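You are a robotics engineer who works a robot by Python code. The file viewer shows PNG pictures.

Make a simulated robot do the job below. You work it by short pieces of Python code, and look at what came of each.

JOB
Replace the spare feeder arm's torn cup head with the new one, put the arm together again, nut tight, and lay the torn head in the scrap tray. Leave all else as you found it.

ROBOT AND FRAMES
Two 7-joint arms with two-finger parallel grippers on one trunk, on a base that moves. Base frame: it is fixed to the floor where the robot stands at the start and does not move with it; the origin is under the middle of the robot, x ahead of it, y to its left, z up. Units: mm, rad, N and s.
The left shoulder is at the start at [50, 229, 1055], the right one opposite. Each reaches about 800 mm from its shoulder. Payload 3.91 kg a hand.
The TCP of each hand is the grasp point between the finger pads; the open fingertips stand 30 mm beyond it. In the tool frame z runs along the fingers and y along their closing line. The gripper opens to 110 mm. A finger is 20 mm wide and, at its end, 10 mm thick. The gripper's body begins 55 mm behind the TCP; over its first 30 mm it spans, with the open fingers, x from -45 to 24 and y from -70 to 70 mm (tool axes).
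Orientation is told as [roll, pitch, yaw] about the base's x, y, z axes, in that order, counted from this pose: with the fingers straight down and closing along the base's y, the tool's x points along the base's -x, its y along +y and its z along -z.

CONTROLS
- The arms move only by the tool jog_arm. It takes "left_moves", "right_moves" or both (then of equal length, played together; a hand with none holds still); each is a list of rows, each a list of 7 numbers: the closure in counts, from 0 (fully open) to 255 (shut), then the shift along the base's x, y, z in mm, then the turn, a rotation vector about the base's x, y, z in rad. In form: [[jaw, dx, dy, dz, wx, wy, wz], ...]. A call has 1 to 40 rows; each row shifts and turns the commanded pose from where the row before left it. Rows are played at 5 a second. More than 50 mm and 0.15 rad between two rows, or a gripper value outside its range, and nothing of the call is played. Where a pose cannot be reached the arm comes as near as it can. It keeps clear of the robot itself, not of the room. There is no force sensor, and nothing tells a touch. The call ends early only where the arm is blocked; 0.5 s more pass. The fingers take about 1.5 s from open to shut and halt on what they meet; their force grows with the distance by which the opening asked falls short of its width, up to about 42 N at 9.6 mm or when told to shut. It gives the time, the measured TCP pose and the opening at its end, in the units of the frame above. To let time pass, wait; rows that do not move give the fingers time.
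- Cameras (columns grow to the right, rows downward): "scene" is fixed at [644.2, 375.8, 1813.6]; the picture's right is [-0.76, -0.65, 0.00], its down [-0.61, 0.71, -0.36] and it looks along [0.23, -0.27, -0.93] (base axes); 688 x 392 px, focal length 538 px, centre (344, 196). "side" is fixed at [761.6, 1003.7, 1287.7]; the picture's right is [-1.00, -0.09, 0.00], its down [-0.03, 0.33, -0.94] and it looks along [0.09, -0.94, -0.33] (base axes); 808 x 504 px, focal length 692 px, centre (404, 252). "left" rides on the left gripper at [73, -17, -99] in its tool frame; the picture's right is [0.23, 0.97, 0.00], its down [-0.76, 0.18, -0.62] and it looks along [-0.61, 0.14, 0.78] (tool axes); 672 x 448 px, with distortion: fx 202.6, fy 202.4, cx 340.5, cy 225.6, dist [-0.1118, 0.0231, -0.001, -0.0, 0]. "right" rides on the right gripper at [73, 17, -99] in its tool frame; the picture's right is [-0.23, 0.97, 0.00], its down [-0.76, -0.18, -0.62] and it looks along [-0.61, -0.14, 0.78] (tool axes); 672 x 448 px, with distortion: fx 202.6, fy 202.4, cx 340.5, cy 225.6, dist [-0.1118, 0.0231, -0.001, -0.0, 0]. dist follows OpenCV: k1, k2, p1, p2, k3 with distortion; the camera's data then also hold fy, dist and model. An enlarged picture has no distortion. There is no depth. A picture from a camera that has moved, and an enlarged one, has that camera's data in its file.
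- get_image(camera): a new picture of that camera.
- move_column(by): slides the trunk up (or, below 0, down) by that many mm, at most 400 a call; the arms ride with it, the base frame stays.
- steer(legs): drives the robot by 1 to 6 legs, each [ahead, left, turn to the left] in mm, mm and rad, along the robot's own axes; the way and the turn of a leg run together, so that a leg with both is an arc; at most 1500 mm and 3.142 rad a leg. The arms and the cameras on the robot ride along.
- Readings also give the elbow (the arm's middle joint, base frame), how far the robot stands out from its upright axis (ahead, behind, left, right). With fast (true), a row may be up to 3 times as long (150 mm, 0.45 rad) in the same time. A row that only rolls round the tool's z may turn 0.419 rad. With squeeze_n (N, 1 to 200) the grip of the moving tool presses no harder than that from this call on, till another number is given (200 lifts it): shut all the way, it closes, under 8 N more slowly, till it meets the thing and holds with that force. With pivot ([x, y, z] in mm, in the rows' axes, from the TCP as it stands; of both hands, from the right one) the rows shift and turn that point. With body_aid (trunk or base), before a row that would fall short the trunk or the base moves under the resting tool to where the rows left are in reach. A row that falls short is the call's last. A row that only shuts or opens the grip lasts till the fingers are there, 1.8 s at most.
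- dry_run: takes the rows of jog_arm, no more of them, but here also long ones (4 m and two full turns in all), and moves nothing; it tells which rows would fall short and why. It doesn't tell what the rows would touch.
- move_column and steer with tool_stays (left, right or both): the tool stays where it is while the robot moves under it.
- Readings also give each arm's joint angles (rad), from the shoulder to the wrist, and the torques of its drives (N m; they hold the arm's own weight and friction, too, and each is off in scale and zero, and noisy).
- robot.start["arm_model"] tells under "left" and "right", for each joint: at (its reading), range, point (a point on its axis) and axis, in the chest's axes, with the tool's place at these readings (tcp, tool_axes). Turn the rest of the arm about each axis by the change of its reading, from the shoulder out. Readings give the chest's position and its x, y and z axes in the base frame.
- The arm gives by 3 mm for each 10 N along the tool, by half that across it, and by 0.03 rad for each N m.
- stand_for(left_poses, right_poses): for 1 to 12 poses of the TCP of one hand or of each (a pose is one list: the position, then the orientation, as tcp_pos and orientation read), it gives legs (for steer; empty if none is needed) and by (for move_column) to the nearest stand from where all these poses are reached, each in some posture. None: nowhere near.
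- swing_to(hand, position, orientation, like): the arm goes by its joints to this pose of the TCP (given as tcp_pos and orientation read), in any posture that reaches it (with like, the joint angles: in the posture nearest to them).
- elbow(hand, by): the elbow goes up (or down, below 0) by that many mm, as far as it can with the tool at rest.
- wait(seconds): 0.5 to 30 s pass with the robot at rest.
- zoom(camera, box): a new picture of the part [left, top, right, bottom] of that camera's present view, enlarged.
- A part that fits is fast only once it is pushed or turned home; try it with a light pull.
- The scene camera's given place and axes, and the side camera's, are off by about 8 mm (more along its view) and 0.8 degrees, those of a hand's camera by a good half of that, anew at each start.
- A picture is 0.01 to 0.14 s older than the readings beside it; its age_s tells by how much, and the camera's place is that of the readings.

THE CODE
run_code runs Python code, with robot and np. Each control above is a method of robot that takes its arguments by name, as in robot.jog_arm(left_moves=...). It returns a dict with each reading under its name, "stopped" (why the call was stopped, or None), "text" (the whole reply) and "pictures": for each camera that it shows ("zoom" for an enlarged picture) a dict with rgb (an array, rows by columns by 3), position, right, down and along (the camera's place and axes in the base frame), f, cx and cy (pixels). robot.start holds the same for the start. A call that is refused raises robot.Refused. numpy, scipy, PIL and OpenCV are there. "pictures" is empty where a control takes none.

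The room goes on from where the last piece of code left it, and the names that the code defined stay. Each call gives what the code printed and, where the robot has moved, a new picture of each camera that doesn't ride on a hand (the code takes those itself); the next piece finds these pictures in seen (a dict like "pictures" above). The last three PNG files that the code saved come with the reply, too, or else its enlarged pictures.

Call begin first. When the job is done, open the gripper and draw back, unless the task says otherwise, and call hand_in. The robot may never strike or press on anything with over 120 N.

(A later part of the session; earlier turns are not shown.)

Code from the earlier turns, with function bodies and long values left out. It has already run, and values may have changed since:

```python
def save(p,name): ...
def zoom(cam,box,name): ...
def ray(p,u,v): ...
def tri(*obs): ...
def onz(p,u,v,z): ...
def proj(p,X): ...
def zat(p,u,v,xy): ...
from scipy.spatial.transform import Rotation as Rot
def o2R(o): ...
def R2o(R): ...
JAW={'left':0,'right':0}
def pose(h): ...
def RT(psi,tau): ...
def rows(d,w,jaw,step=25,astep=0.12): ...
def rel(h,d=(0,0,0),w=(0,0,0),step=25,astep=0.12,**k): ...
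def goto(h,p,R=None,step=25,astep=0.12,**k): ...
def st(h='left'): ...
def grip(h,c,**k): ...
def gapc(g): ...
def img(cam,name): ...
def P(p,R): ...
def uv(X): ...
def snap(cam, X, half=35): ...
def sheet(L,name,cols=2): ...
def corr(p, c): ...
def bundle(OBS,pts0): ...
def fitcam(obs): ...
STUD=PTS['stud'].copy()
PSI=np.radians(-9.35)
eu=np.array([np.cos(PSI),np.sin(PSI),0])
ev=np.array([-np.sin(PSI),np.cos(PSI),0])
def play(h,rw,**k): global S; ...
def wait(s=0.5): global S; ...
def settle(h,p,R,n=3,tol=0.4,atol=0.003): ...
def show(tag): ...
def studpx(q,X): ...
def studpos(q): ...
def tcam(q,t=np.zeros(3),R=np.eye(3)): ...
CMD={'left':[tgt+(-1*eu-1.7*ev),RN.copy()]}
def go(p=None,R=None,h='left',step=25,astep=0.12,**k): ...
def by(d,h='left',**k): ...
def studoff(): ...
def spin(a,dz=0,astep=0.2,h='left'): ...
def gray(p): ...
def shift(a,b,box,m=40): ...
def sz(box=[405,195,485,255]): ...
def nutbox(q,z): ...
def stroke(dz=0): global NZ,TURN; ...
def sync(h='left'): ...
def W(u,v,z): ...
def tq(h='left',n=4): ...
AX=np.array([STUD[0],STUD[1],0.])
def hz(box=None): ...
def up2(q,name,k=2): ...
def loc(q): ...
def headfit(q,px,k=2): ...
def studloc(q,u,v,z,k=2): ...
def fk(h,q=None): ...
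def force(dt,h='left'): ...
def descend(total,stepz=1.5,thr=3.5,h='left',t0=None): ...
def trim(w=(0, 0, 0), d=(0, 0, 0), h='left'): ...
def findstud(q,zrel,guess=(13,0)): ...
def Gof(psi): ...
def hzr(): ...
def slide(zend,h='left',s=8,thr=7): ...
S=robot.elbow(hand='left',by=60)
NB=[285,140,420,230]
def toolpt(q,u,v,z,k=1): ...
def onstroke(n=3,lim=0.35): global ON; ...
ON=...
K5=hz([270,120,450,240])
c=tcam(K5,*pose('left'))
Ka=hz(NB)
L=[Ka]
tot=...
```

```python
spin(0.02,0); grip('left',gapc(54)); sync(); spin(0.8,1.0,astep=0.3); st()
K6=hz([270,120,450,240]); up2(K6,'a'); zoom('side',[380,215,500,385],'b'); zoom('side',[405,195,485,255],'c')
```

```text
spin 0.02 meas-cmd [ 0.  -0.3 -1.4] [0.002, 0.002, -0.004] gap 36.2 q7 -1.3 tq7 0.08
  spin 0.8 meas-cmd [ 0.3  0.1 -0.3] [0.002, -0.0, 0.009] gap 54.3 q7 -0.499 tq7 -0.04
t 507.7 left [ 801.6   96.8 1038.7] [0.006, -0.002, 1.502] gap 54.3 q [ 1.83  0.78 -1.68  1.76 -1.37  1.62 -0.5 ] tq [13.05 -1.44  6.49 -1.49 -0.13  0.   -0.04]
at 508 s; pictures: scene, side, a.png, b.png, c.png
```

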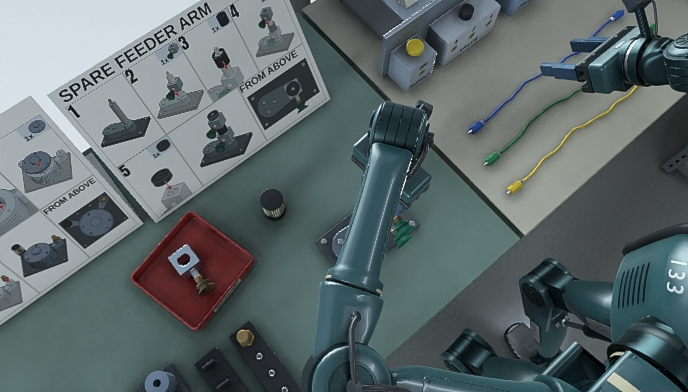

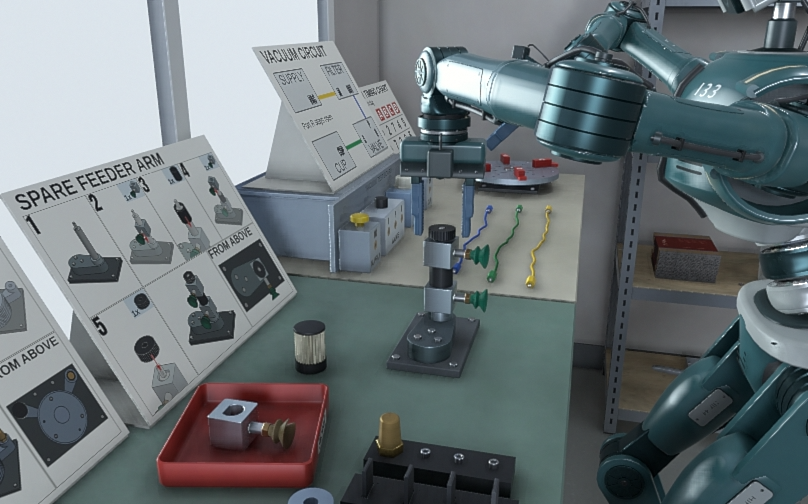

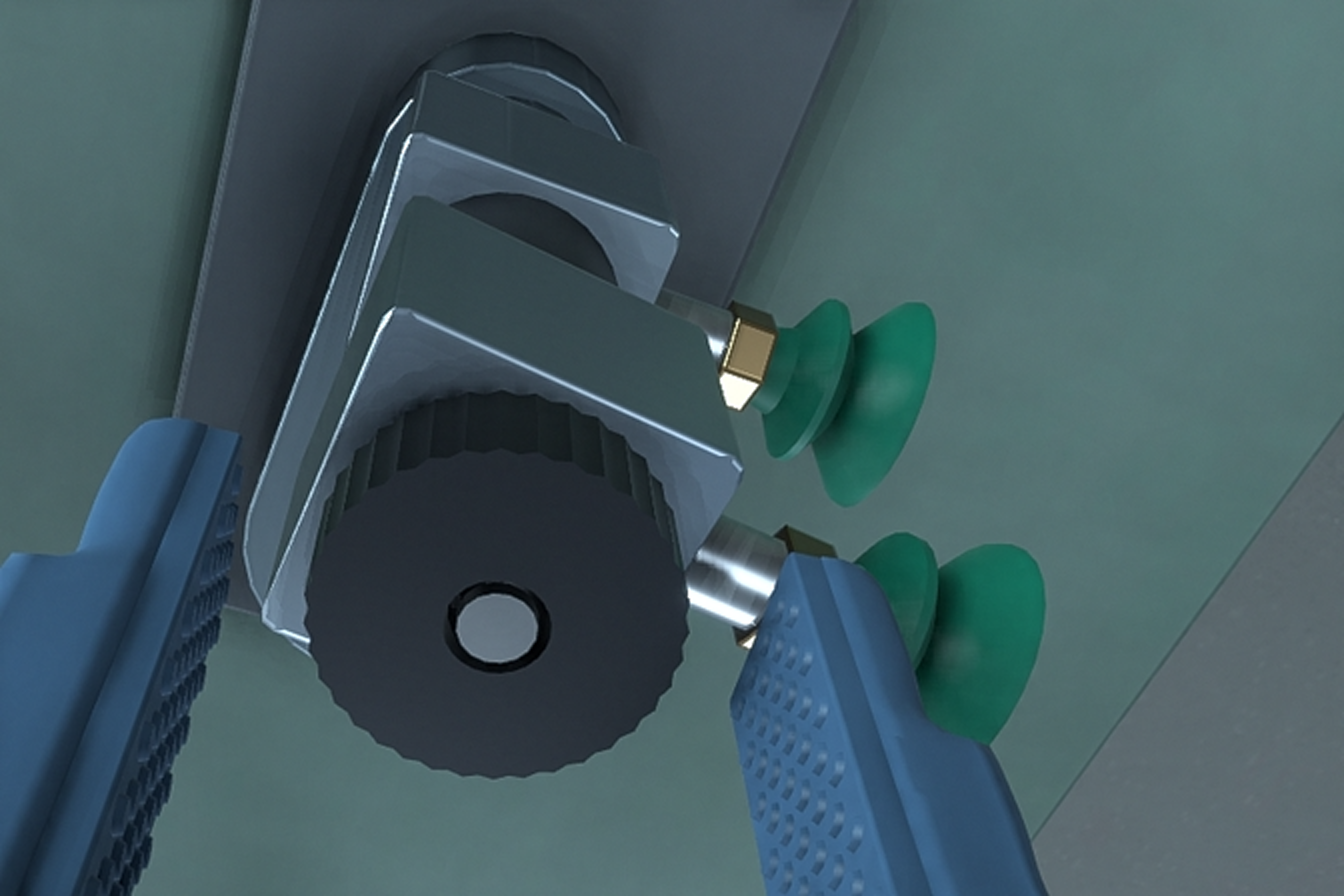

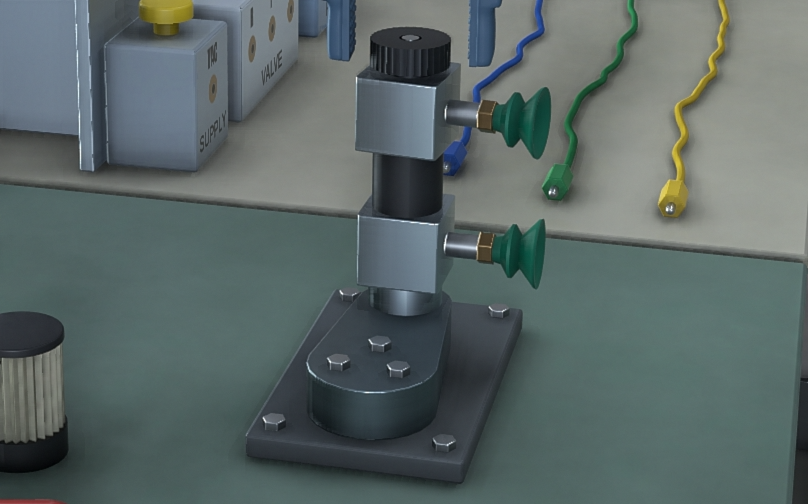

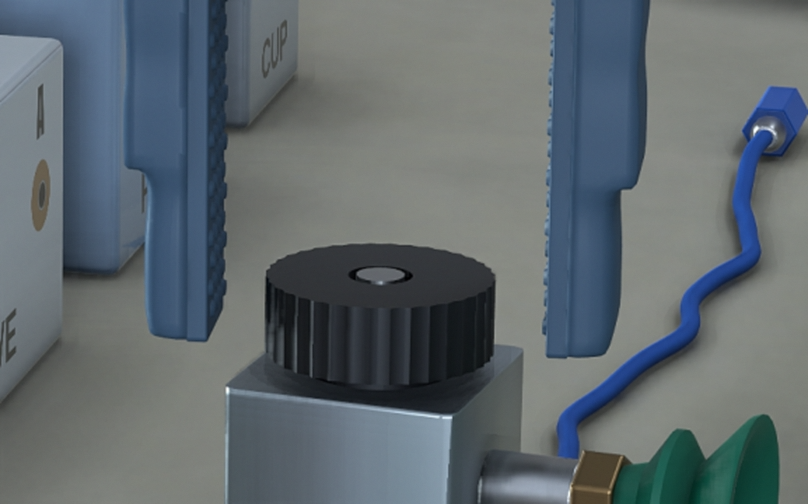

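```python
c=tcam(K6,*pose('left'))
for z,a,b in [(1005,(408,311),(728,453)),(937,(426,136),(664,224))]:
    d=uv(onz(c,a[0]/2,a[1]/2,z)-onz(c,b[0]/2,b[1]/2,z)); print(z,d,np.degrees(np.arctan2(d[1],d[0])))
st('right'); print(uv(CMD['right'][0]))
for tau in (90,80):
  for flip in (0,1):
    Rr=RT(PSI,np.radians(tau))
    if flip: Rr=Rr@Rot.from_rotvec([0,0,np.pi]).as_matrix()
    print(tau,flip,robot.stand_for(right_poses=[P(AX-22*eu+[0,0,987],Rr),P(AX-22*eu-100*ev+[0,0,987],Rr)])['text'].replace('\n',' '))
# from the right side, fingers closing along u
for yaw in (90,):
    Rr=RT(PSI+np.radians(yaw),np.radians(90)); print(robot.stand_for(right_poses=[P(AX-40*ev+[0,0,987],Rr),P(AX-100*ev+[0,0,987],Rr)])['text'].replace('\n',' '))
```

```text
1005 [34.88 -3.8   0.  ] -6.210285886301071
937 [34.39 -0.57  0.  ] -0.9427631565668811
t 507.7 right [ 709.2 -249.8 1100.6] [-0.001, 0.784, 2.978] gap 61.9 q [ 2.23  0.86 -1.92  2.39 -1.97  1.34  1.6 ] tq [11.8  -2.13  6.38 -2.4  -0.49  0.12  0.1 ]
[ 740. -130. 1100.]
code76:10: UserWarning: Gimbal lock detected. Setting third angle to zero since it is not possible to uniquely determine all angles.
  print(tau,flip,robot.stand_for(right_poses=[P(AX-22*eu+[0,0,987],Rr),P(AX-22*eu-100*ev+[0,0,987],Rr)])['text'].replace('\n',' '))
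90 0 legs: [] by: -100.0
90 1 legs: [[-75.0, 75.0, 0.0]] by: 0.0
80 0 legs: [] by: 0.0
80 1 legs: [[-75.0, 75.0, 0.0]] by: 0.0
code76:13: UserWarning: Gimbal lock detected. Setting third angle to zero since it is not possible to uniquely determine all angles.
  Rr=RT(PSI+np.radians(yaw),np.radians(90)); print(robot.stand_for(right_poses=[P(AX-40*ev+[0,0,987],Rr),P(AX-100*ev+[0,0,987],Rr)])['text'].replace('\n',' '))
legs: [] by: 0.0
at 508 s; pictures: scene, side
```

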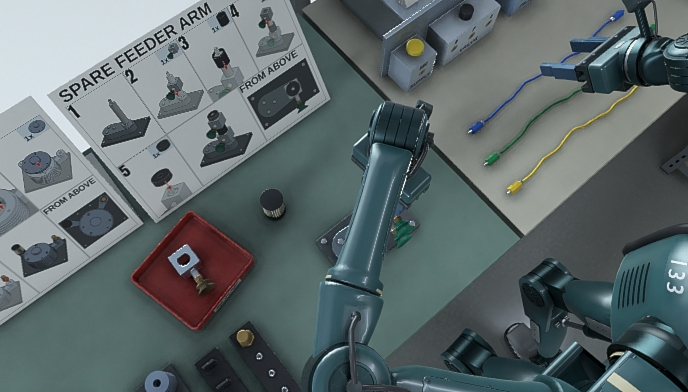

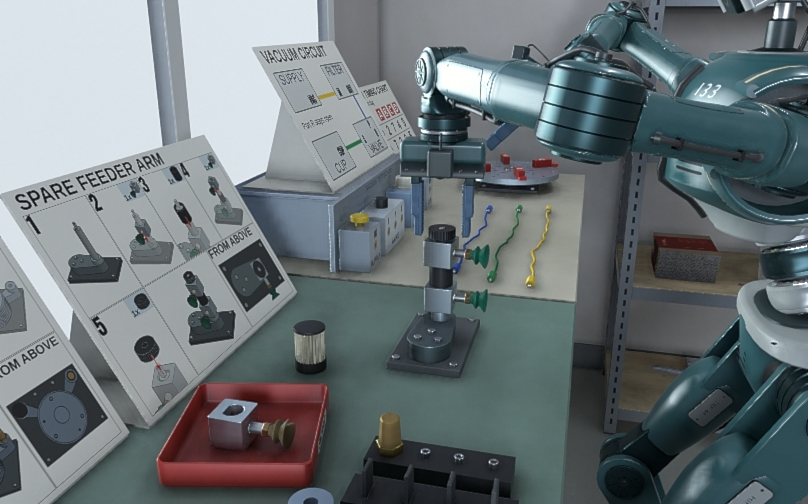

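```python
by([0,0,-0.7]); grip('left',255); st()
for a_ in (0.1,0.1,0.3,0.5,0.5,0.5,0.4):
    spin(a_,a_*0.24,astep=0.1)
K7=hz([270,120,450,240]); save(K7,'a.png'); zoom('side',[380,215,500,385],'b')
RS=RT(PSI+np.pi/2,np.pi/2)
p0,Rc=pose('right'); p1=W(775,60,1050)
rw=rows(p1-p0,Rot.from_matrix(RS@Rc.T).as_rotvec(),JAW['right'])+rows([0,0,-63],[0,0,0],JAW['right'])+rows(124*ev,[0,0,0],JAW['right'])
print(uv(STUD),robot.dry_run(right_moves=rw)['text'])
```

```text
meas-cmd [0.3 0.  0.1] [0.002, -0.002, 0.004] gap 54.3
t 509.1 left [ 801.6   96.8 1038.3] [0.004, -0.002, 1.497] gap 36.9 q [ 1.83  0.78 -1.68  1.77 -1.37  1.61 -0.5 ] tq [13.46 -1.72  6.67 -0.91 -0.04  0.04 -0.02]
  spin 0.1 meas-cmd [ 0.2 -0.2 -0. ] [0.002, -0.002, -0.008] gap 36.9 q7 -0.415 tq7 0.39
  spin 0.1 meas-cmd [ 0.2  0.1 -0. ] [0.0, -0.004, -0.007] gap 37.0 q7 -0.312 tq7 0.24
  spin 0.3 meas-cmd [ 0.2 -0.1 -0.1] [0.002, -0.005, -0.015] gap 36.0 q7 -0.026 tq7 0.5
  spin 0.5 meas-cmd [ 0.1 -0.1 -0.1] [0.006, -0.004, -0.003] gap 36.0 q7 0.485 tq7 0.41
  spin 0.5 meas-cmd [ 0.1 -0.1 -0.2] [0.006, -0.002, -0.006] gap 36.0 q7 0.977 tq7 0.25
  spin 0.5 meas-cmd [ 0.1 -0.1 -0.3] [0.003, 0.002, 0.003] gap 36.0 q7 1.482 tq7 0.11
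  spin 0.4 meas-cmd [ 0.1 -0.2 -0.3] [0.003, 0.006, 0.004] gap 36.0 q7 1.88 tq7 0.17
[ 774.82  225.81 1020.36] every row is in reach
at 517 s; pictures: scene, side, a.png, b.png
```

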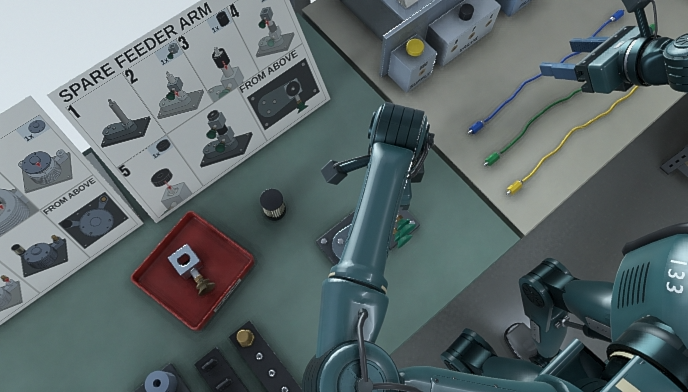

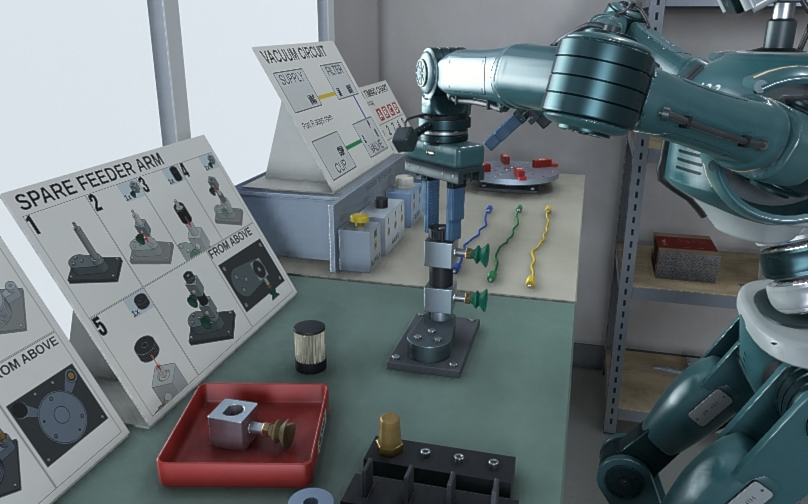

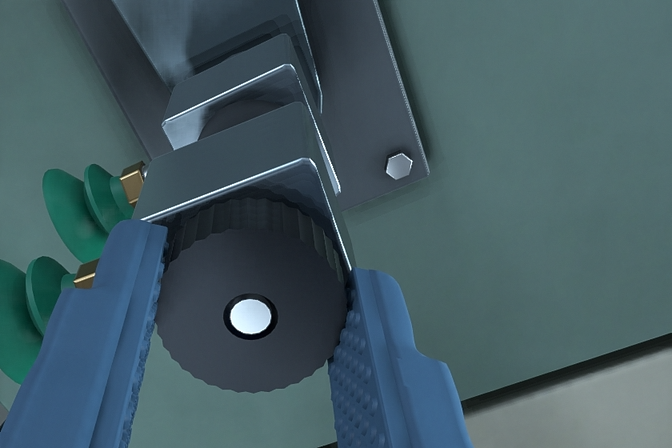

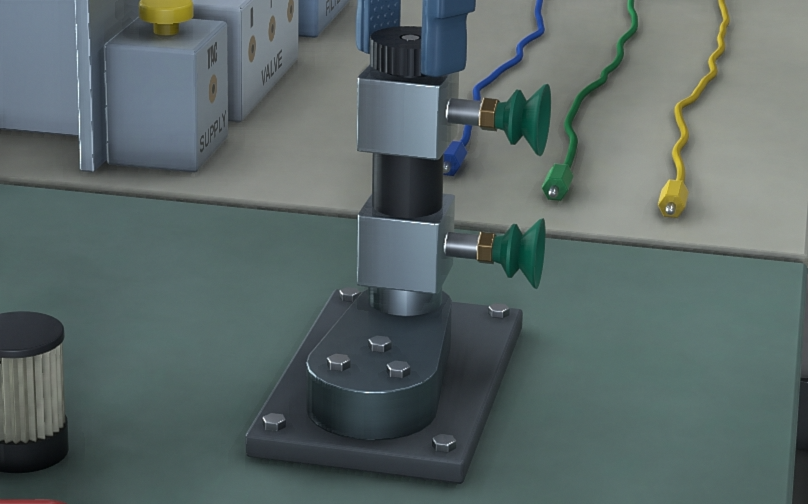

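```python
sync('right'); JAW['right']=gapc(54)
go(W(775,60,1050),RS,h='right'); st('right'); print(uv(S['right_elbow']))
go(W(775,150,987),h='right',step=12); st('right'); print(uv(S['right_elbow']))
R1=hzr(); up2(R1,'a'); zoom('scene',[340,130,480,260],'b'); zoom('side',[380,190,500,300],'c')
```

```text
meas-cmd [-1.1  0.  -0.1] [-0.001, 0.001, 0.007] gap 53.7
t 520.1 right [ 773.4  -66.5 1049.9] [-0.784, 1.569, -2.511] gap 53.7 q [ 1.61  0.63 -1.97  1.72 -2.56 -0.61  0.87] tq [17.49  0.46  8.96 -0.37  0.31 -0.62  0.15]
[ 628.02 -369.17 1163.6 ]
  meas-cmd [-0.1  0.5 -2.1] [-0.001, 0.002, 0.001] gap 53.7
t 522.4 right [789.1  22.6 984.9] [-0.962, 1.569, -2.695] gap 53.7 q [ 1.41  0.35 -1.93  1.5  -2.46 -0.54  0.68] tq [18.73 -0.06  8.51 -0.06  0.22 -0.89  0.16]
[ 660.22 -288.37 1109.7 ]
at 522 s; pictures: scene, side, a.png, b.png, c.png
```

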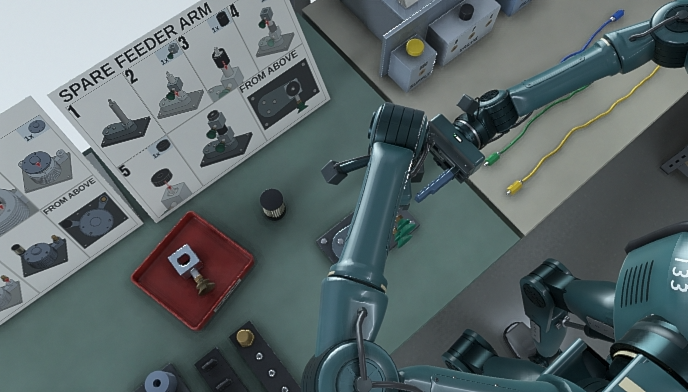

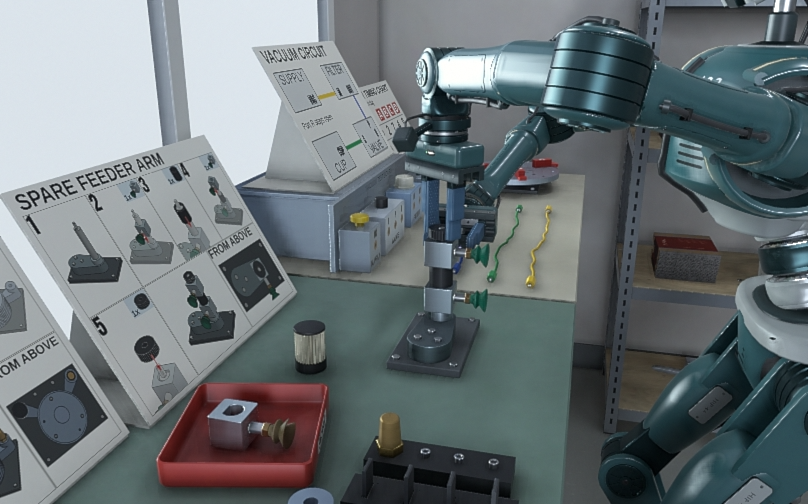

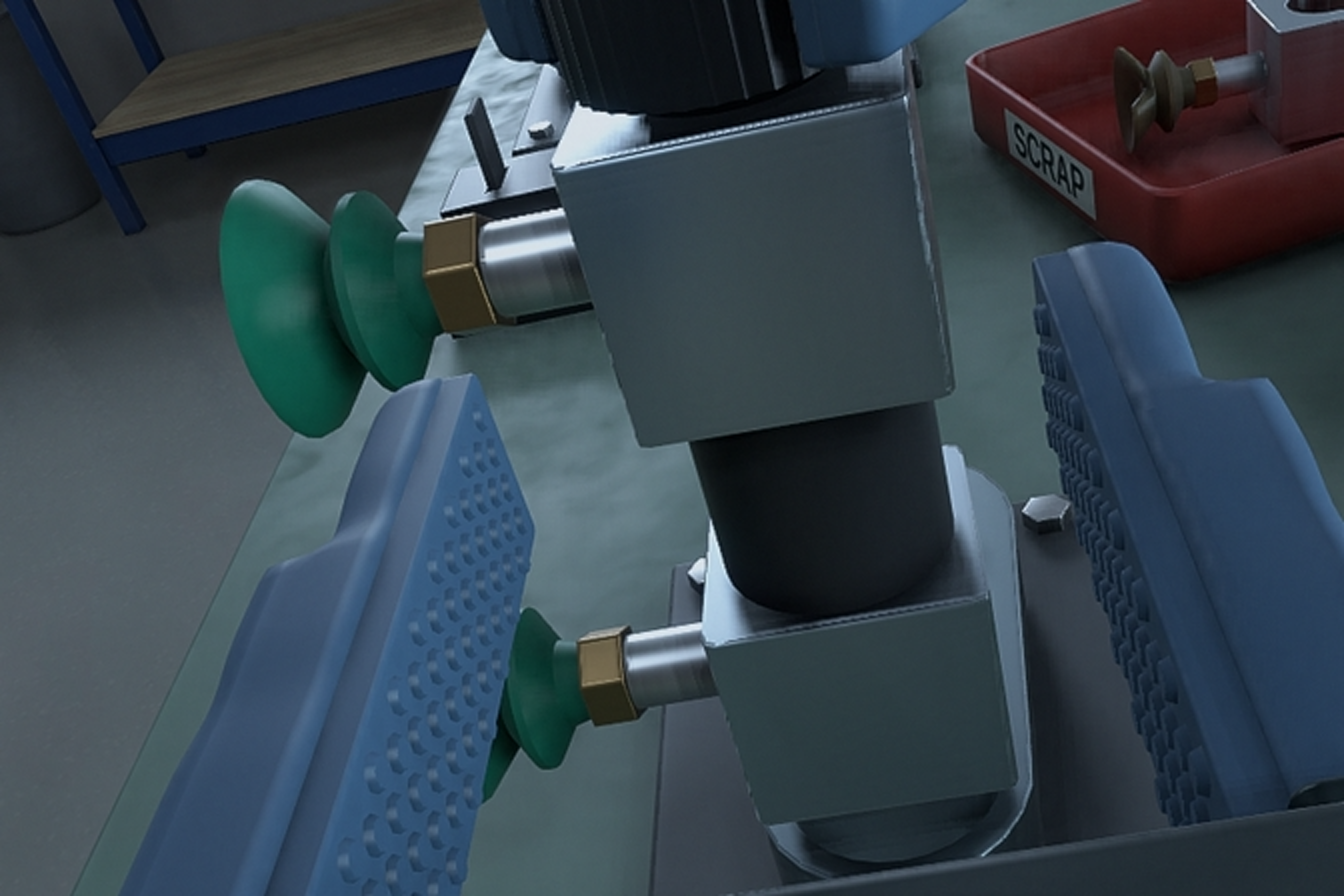

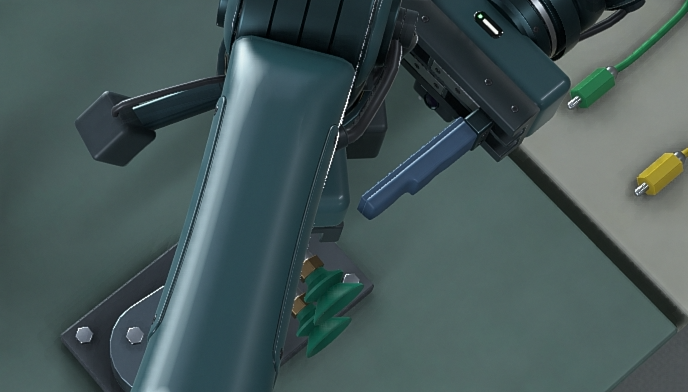

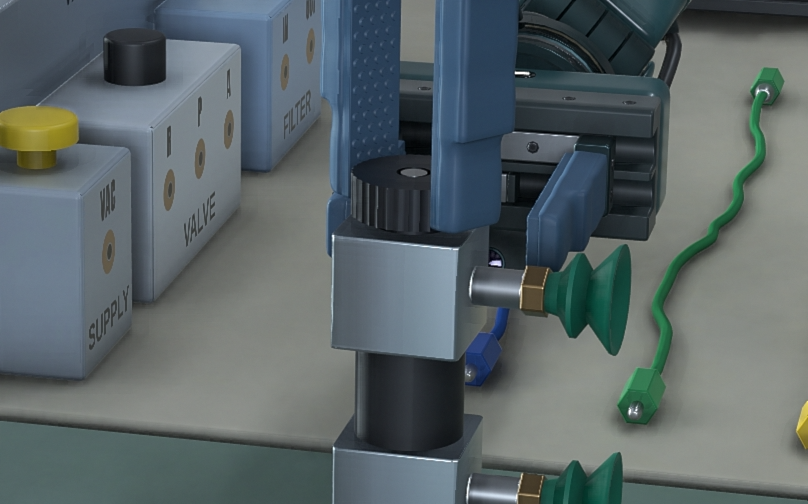

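```python
t0r=tq('right'); go(W(775.2,185.5,987),h='right',step=6); print(force(tq('right')-t0r,'right')); st('right')
R2=hzr(); up2(R2,'a'); zoom('side',[400,205,490,275],'c')
```

```text
meas-cmd [-2.2 -0.6 -1.7] [-0.001, 0.002, 0.001] gap 53.7
[-0.27 -1.24 -0.13]
t 527.5 right [792.9  56.8 985.3] [-0.799, 1.567, -2.535] gap 53.7 q [ 1.41  0.27 -1.9   1.46 -2.43 -0.49  0.68] tq [19.19 -0.47  8.58 -0.08  0.21 -0.89  0.17]
at 528 s; pictures: scene, side, a.png, c.png
```

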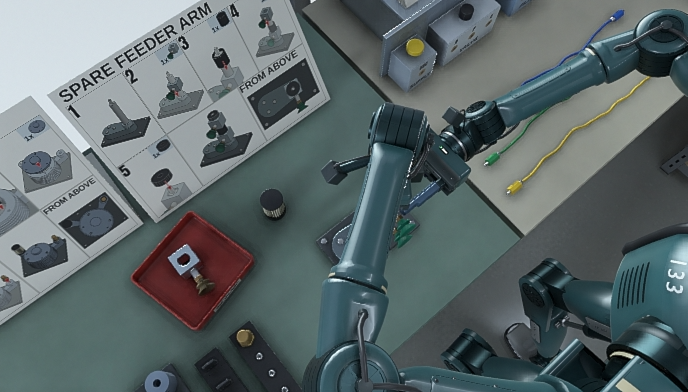

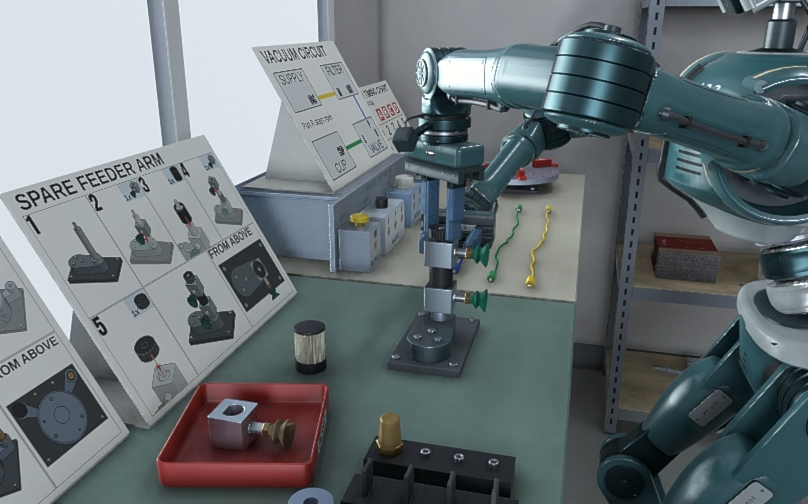

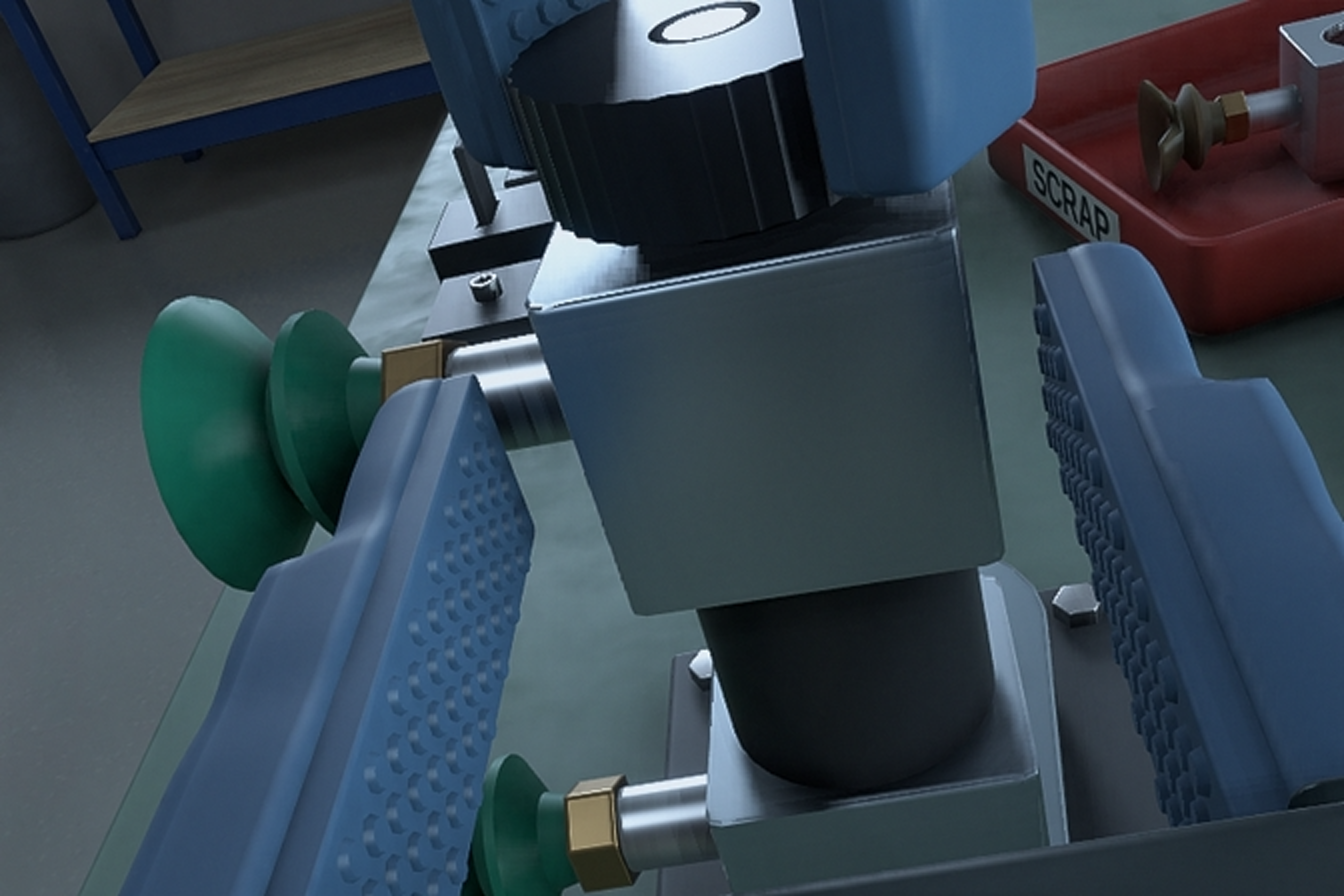

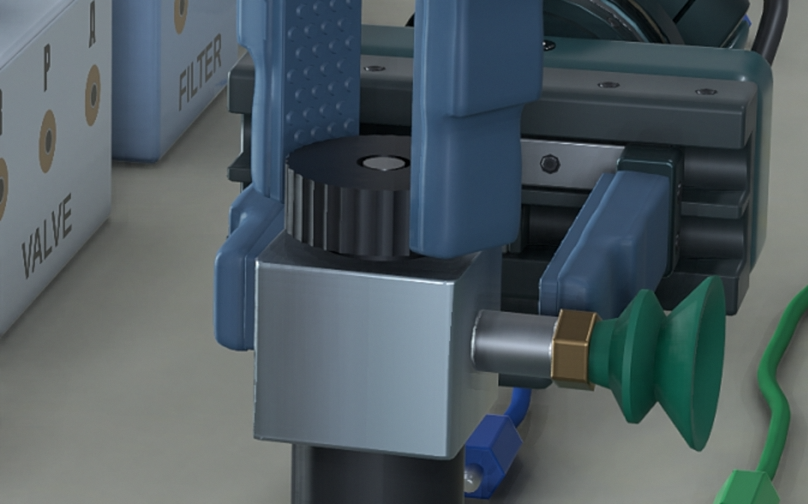

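```python
by(1.0*eu+0.8*ev,h='right'); t0r=tq('right'); grip('right',255); print(force(tq('right')-t0r,'right')); st('right')
K8=hz([270,120,450,240]); up2(K8,'a'); zoom('side',[380,215,500,385],'b')
```

```text
meas-cmd [-0.8 -0.5 -1.5] [-0.002, 0.003, -0.0] gap 53.7
[-2.21 -0.3   1.11]
t 531.9 right [795.   59.5 986.1] [-1.059, 1.568, -2.791] gap 39.7 q [ 1.42  0.26 -1.9   1.45 -2.43 -0.5   0.68] tq [20.06  0.78  8.09 -0.55  0.28 -0.3   0.25]
at 532 s; pictures: scene, side, a.png, b.png
```

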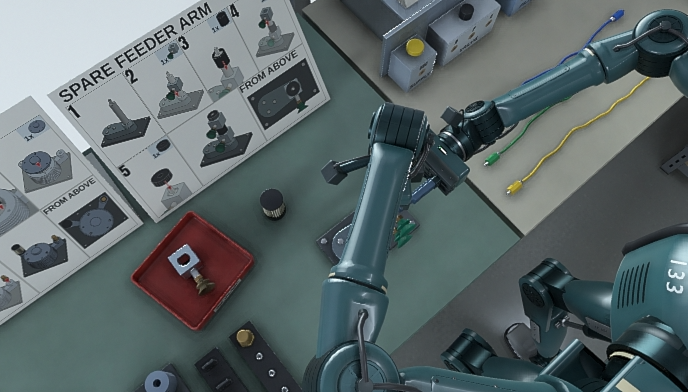

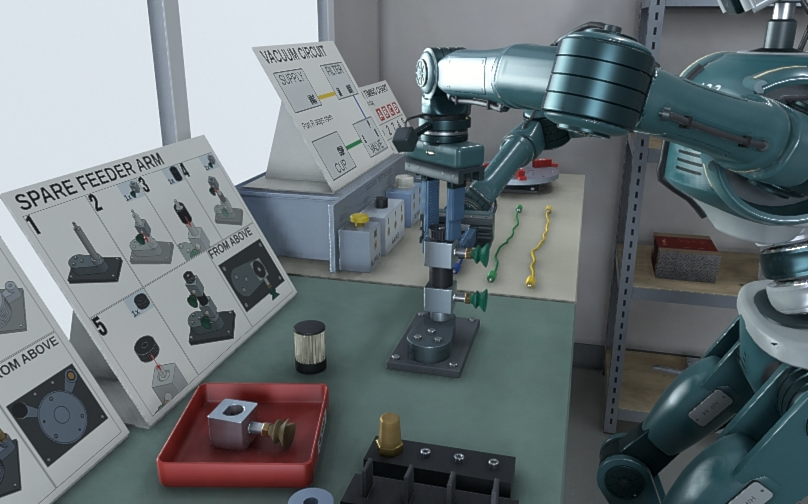

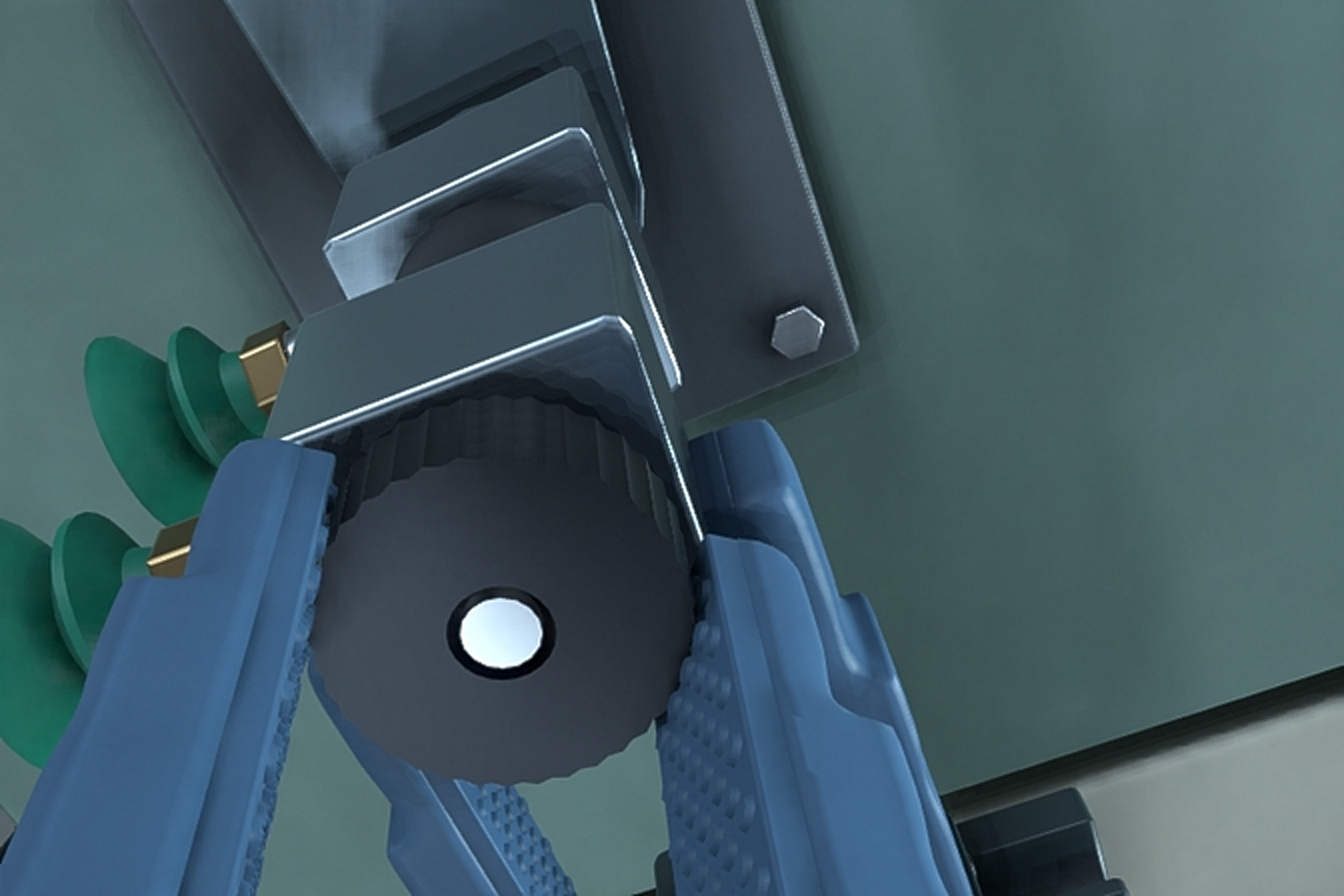

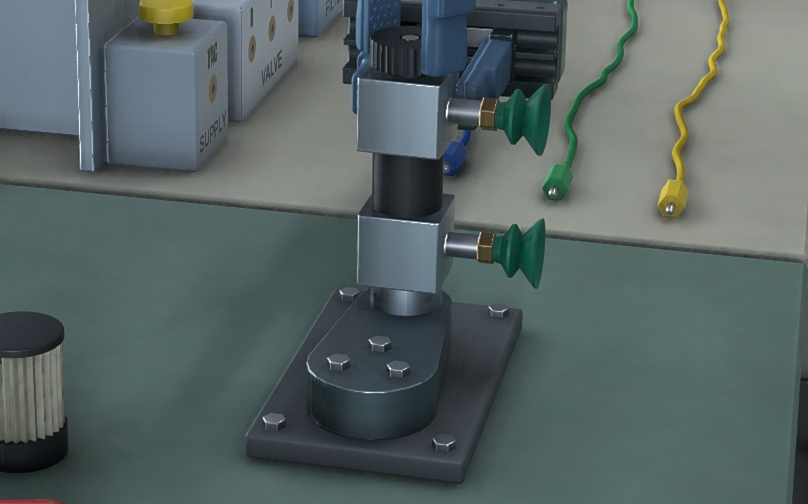

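```python
def edgeang(q,z,a,b,k=2):
    c=tcam(q,*q['tcp']); d=uv(onz(c,a[0]/k,a[1]/k,z)-onz(c,b[0]/k,b[1]/k,z)); return round(float((np.degrees(np.arctan2(d[1],d[0]))+45)%90-45),2)
print(edgeang(K8,1005,(600,320),(290,439)),edgeang(K8,937,(565,130),(335,241)))
spin(0.35,0.1,astep=0.1); st('right'); spin(0.35,0.1,astep=0.1); st('right')
K9=hz([270,120,450,240]); up2(K9,'a'); zoom('side',[380,215,500,385],'b')
```

```text
-2.76 0.2
  spin 0.35 meas-cmd [ 0.1 -0.1 -0.3] [0.0, 0.005, 0.002] gap 36.0 q7 2.225 tq7 0.0
t 533.0 right [795.1  59.5 986.1] [-1.124, 1.568, -2.857] gap 39.7 q [ 1.41  0.26 -1.9   1.45 -2.43 -0.5   0.68] tq [19.11  0.62  8.46 -0.55  0.24 -0.61  0.16]
  spin 0.35 meas-cmd [ 0.1 -0.2 -0.4] [-0.001, 0.005, 0.001] gap 36.0 q7 2.571 tq7 -0.09
t 534.2 right [795.1  59.5 986.1] [-1.103, 1.567, -2.838] gap 39.7 q [ 1.41  0.26 -1.9   1.45 -2.43 -0.5   0.68] tq [19.21  0.21  8.2  -0.49  0.21 -0.68  0.17]
at 534 s; pictures: scene, side, a.png, b.png
```

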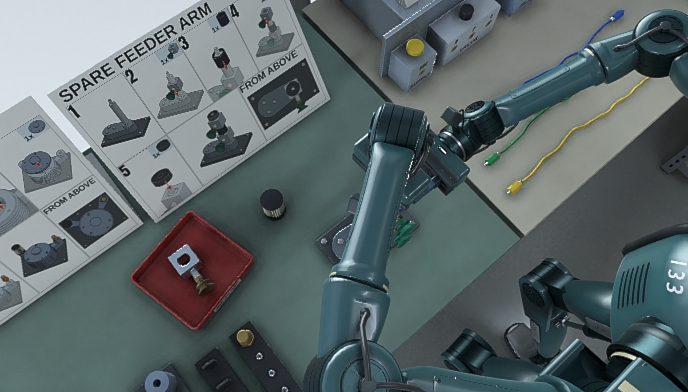

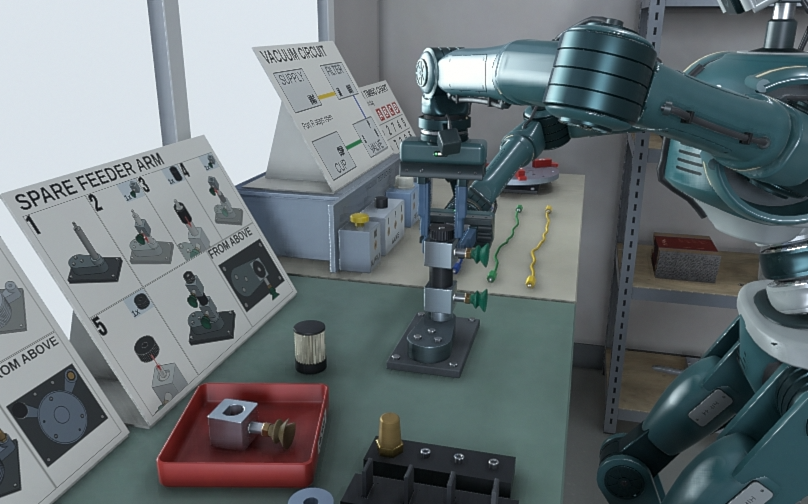

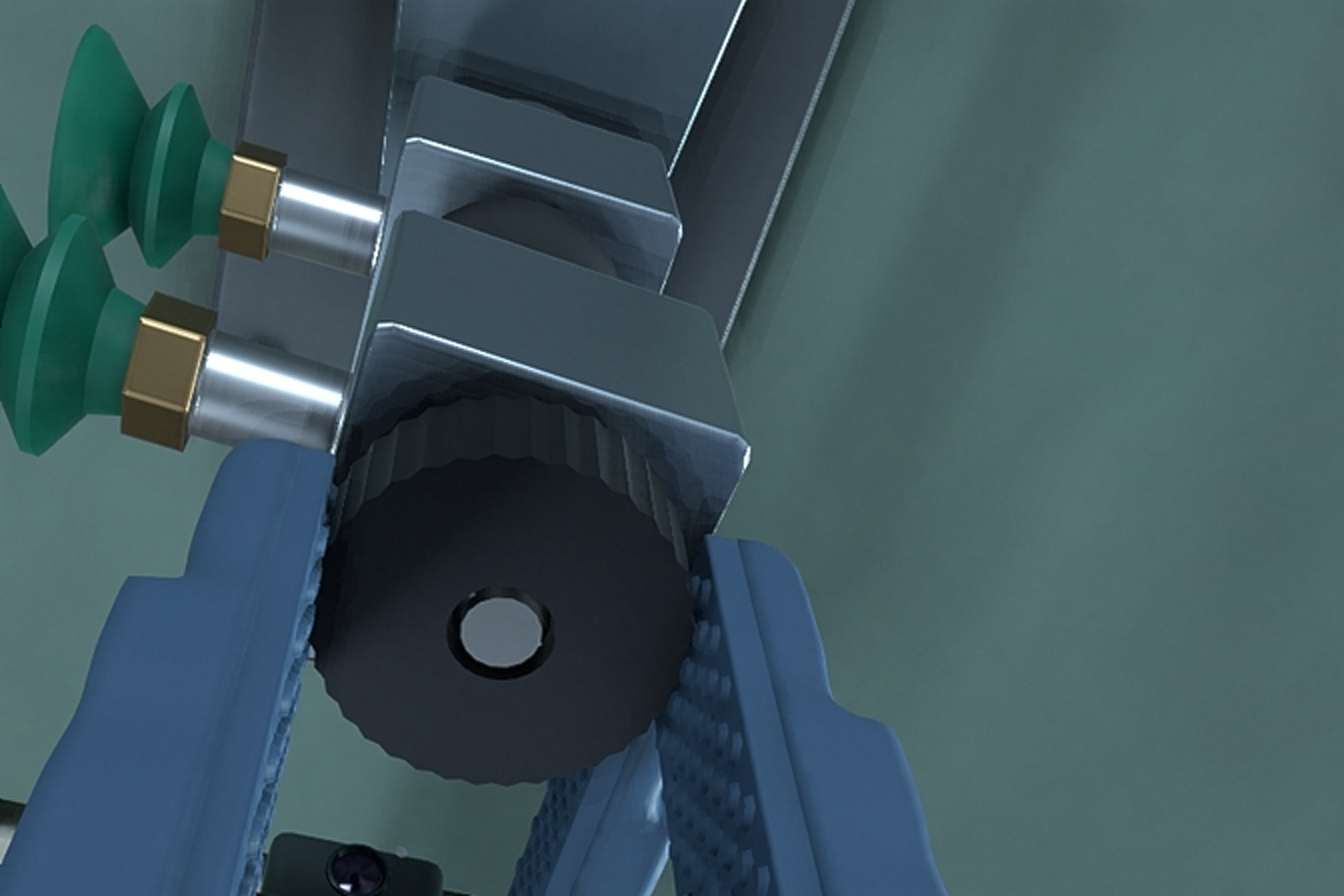

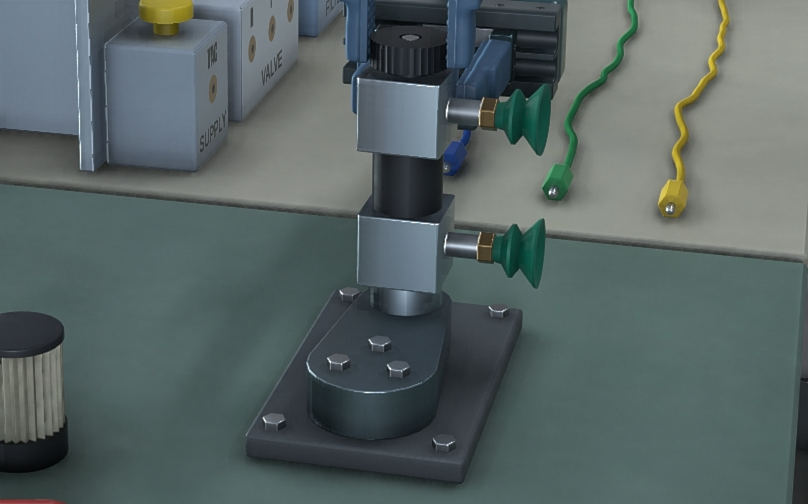

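```python
print(edgeang(K9,1005,(400,327),(730,434)),edgeang(K9,937,(422,140),(665,213)))
def rturn(a):
    p,R=CMD['right']; Q=Rot.from_rotvec([0,0,a]).as_matrix(); c=AX+[0,0,p[2]]
    go(c+Q@(p-c),Q@R,h='right',astep=0.01)
for i in range(2):
    rturn(0.025); print(tq('right',2))
K10=hz([270,120,450,240]); up2(K10,'a'); zoom('side',[380,215,500,385],'b')
```

```text
-2.88 -0.27
  meas-cmd [-1.5  0.4 -1.3] [0.0, 0.005, -0.003] gap 39.7
[19.61 -0.39  8.45 -0.62  0.19 -0.81  0.2 ]
  meas-cmd [-1.4  0.   0.4] [-0.001, 0.002, -0.001] gap 39.7
[19.54 -0.32  8.18 -0.38  0.23 -0.8   0.18]
at 537 s; pictures: scene, side, a.png, b.png
```

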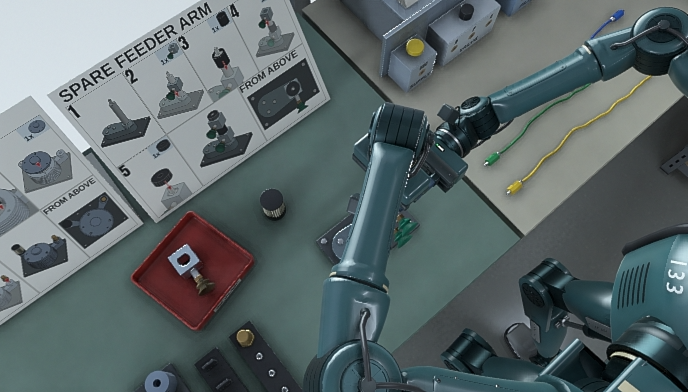

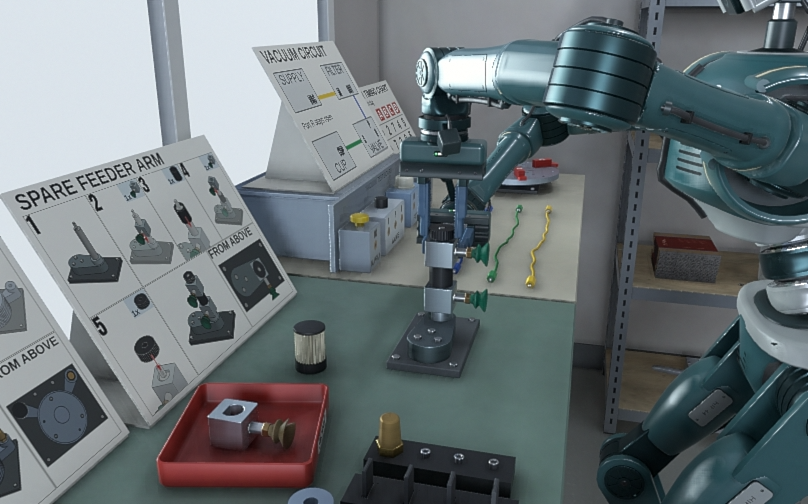

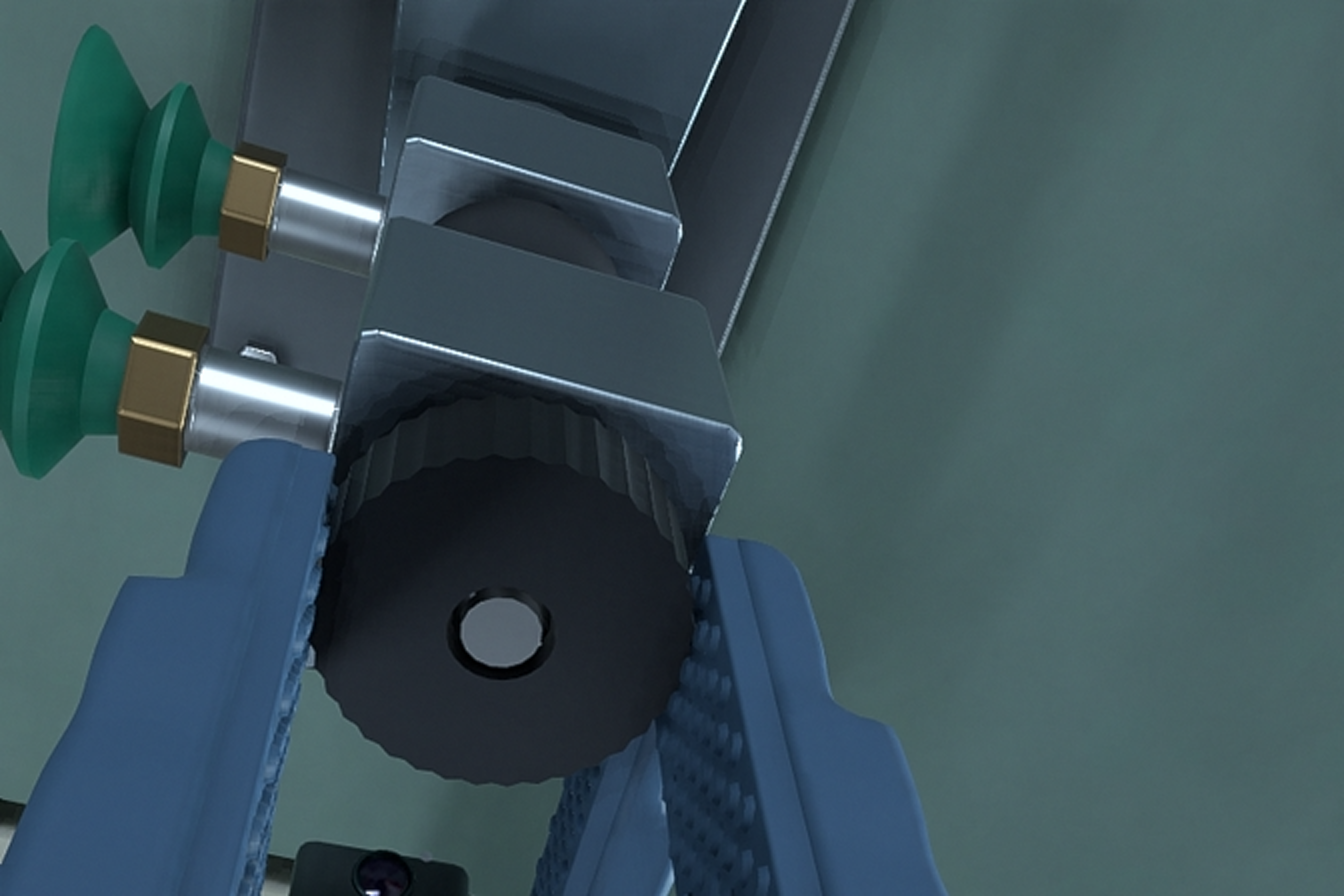

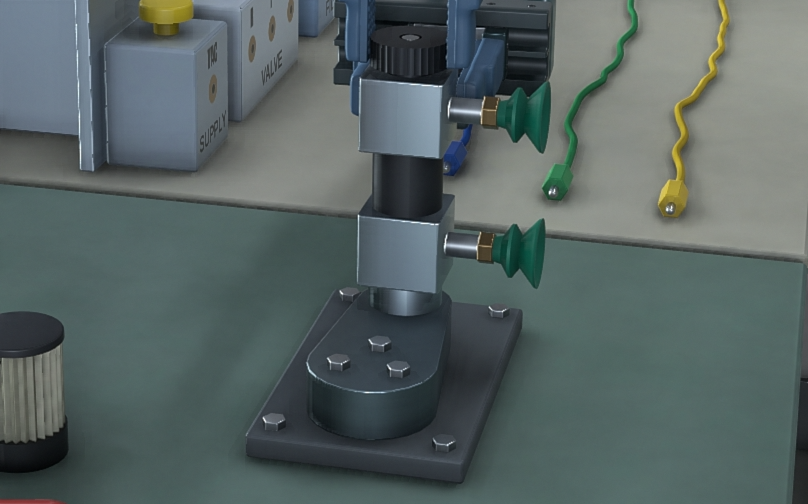

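```python
print(edgeang(K10,1005,(385,334),(722,424)))
rturn(0.008)
for a_ in (0.7,0.5,0.5,0.4,0.3,0.2,0.2,0.15,0.15):
    spin(-a_,-a_*0.24,astep=0.1); print('     right',S['right_joint torques'][4:])
    if abs(S['left_joint torques'][6])>0.95: break
K11=hz([270,120,450,240]); up2(K11,'a'); zoom('side',[380,215,500,385],'b')
```

```text
0.19
  meas-cmd [-1.4  0.1 -1. ] [-0.001, 0.005, 0.001] gap 39.7
  spin -0.7 meas-cmd [ 0.1 -0.1 -0.3] [0.002, 0.003, 0.004] gap 36.0 q7 1.883 tq7 -0.21
     right [0.2, -0.97, 0.11]
  spin -0.5 meas-cmd [ 0.1 -0.1 -0.2] [0.004, 0.002, 0.013] gap 36.0 q7 1.398 tq7 -0.35
     right [0.31, -0.83, 0.15]
  spin -0.5 meas-cmd [ 0.2 -0.1 -0.2] [0.006, -0.0, 0.015] gap 36.0 q7 0.899 tq7 -0.59
     right [0.3, -0.79, 0.11]
  spin -0.4 meas-cmd [ 0.3 -0.1 -0.2] [0.006, -0.001, 0.019] gap 36.0 q7 0.506 tq7 -0.65
     right [0.27, -1.01, 0.12]
  spin -0.3 meas-cmd [ 0.2 -0.1 -0.1] [0.003, -0.004, 0.021] gap 36.4 q7 0.211 tq7 -0.76
     right [0.33, -0.71, 0.22]
  spin -0.2 meas-cmd [ 0.2  0.  -0.1] [-0.001, -0.003, 0.021] gap 35.9 q7 0.016 tq7 -0.83
     right [0.32, -0.77, 0.1]
  spin -0.2 meas-cmd [ 0.2  0.2 -0. ] [-0.003, -0.004, 0.028] gap 36.5 q7 -0.18 tq7 -0.81
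     right [0.31, -0.84, 0.1]
  spin -0.15 meas-cmd [-0.4  1.4  0.3] [-0.002, -0.003, 0.026] gap 37.1 q7 -0.332 tq7 -0.55
     right [0.31, -0.59, 0.2]
  spin -0.15 meas-cmd [-0.2  0.7  0.1] [-0.003, -0.007, 0.018] gap 37.0 q7 -0.483 tq7 -0.55
     right [0.29, -0.78, 0.22]
at 547 s; pictures: scene, side, a.png, b.png
```

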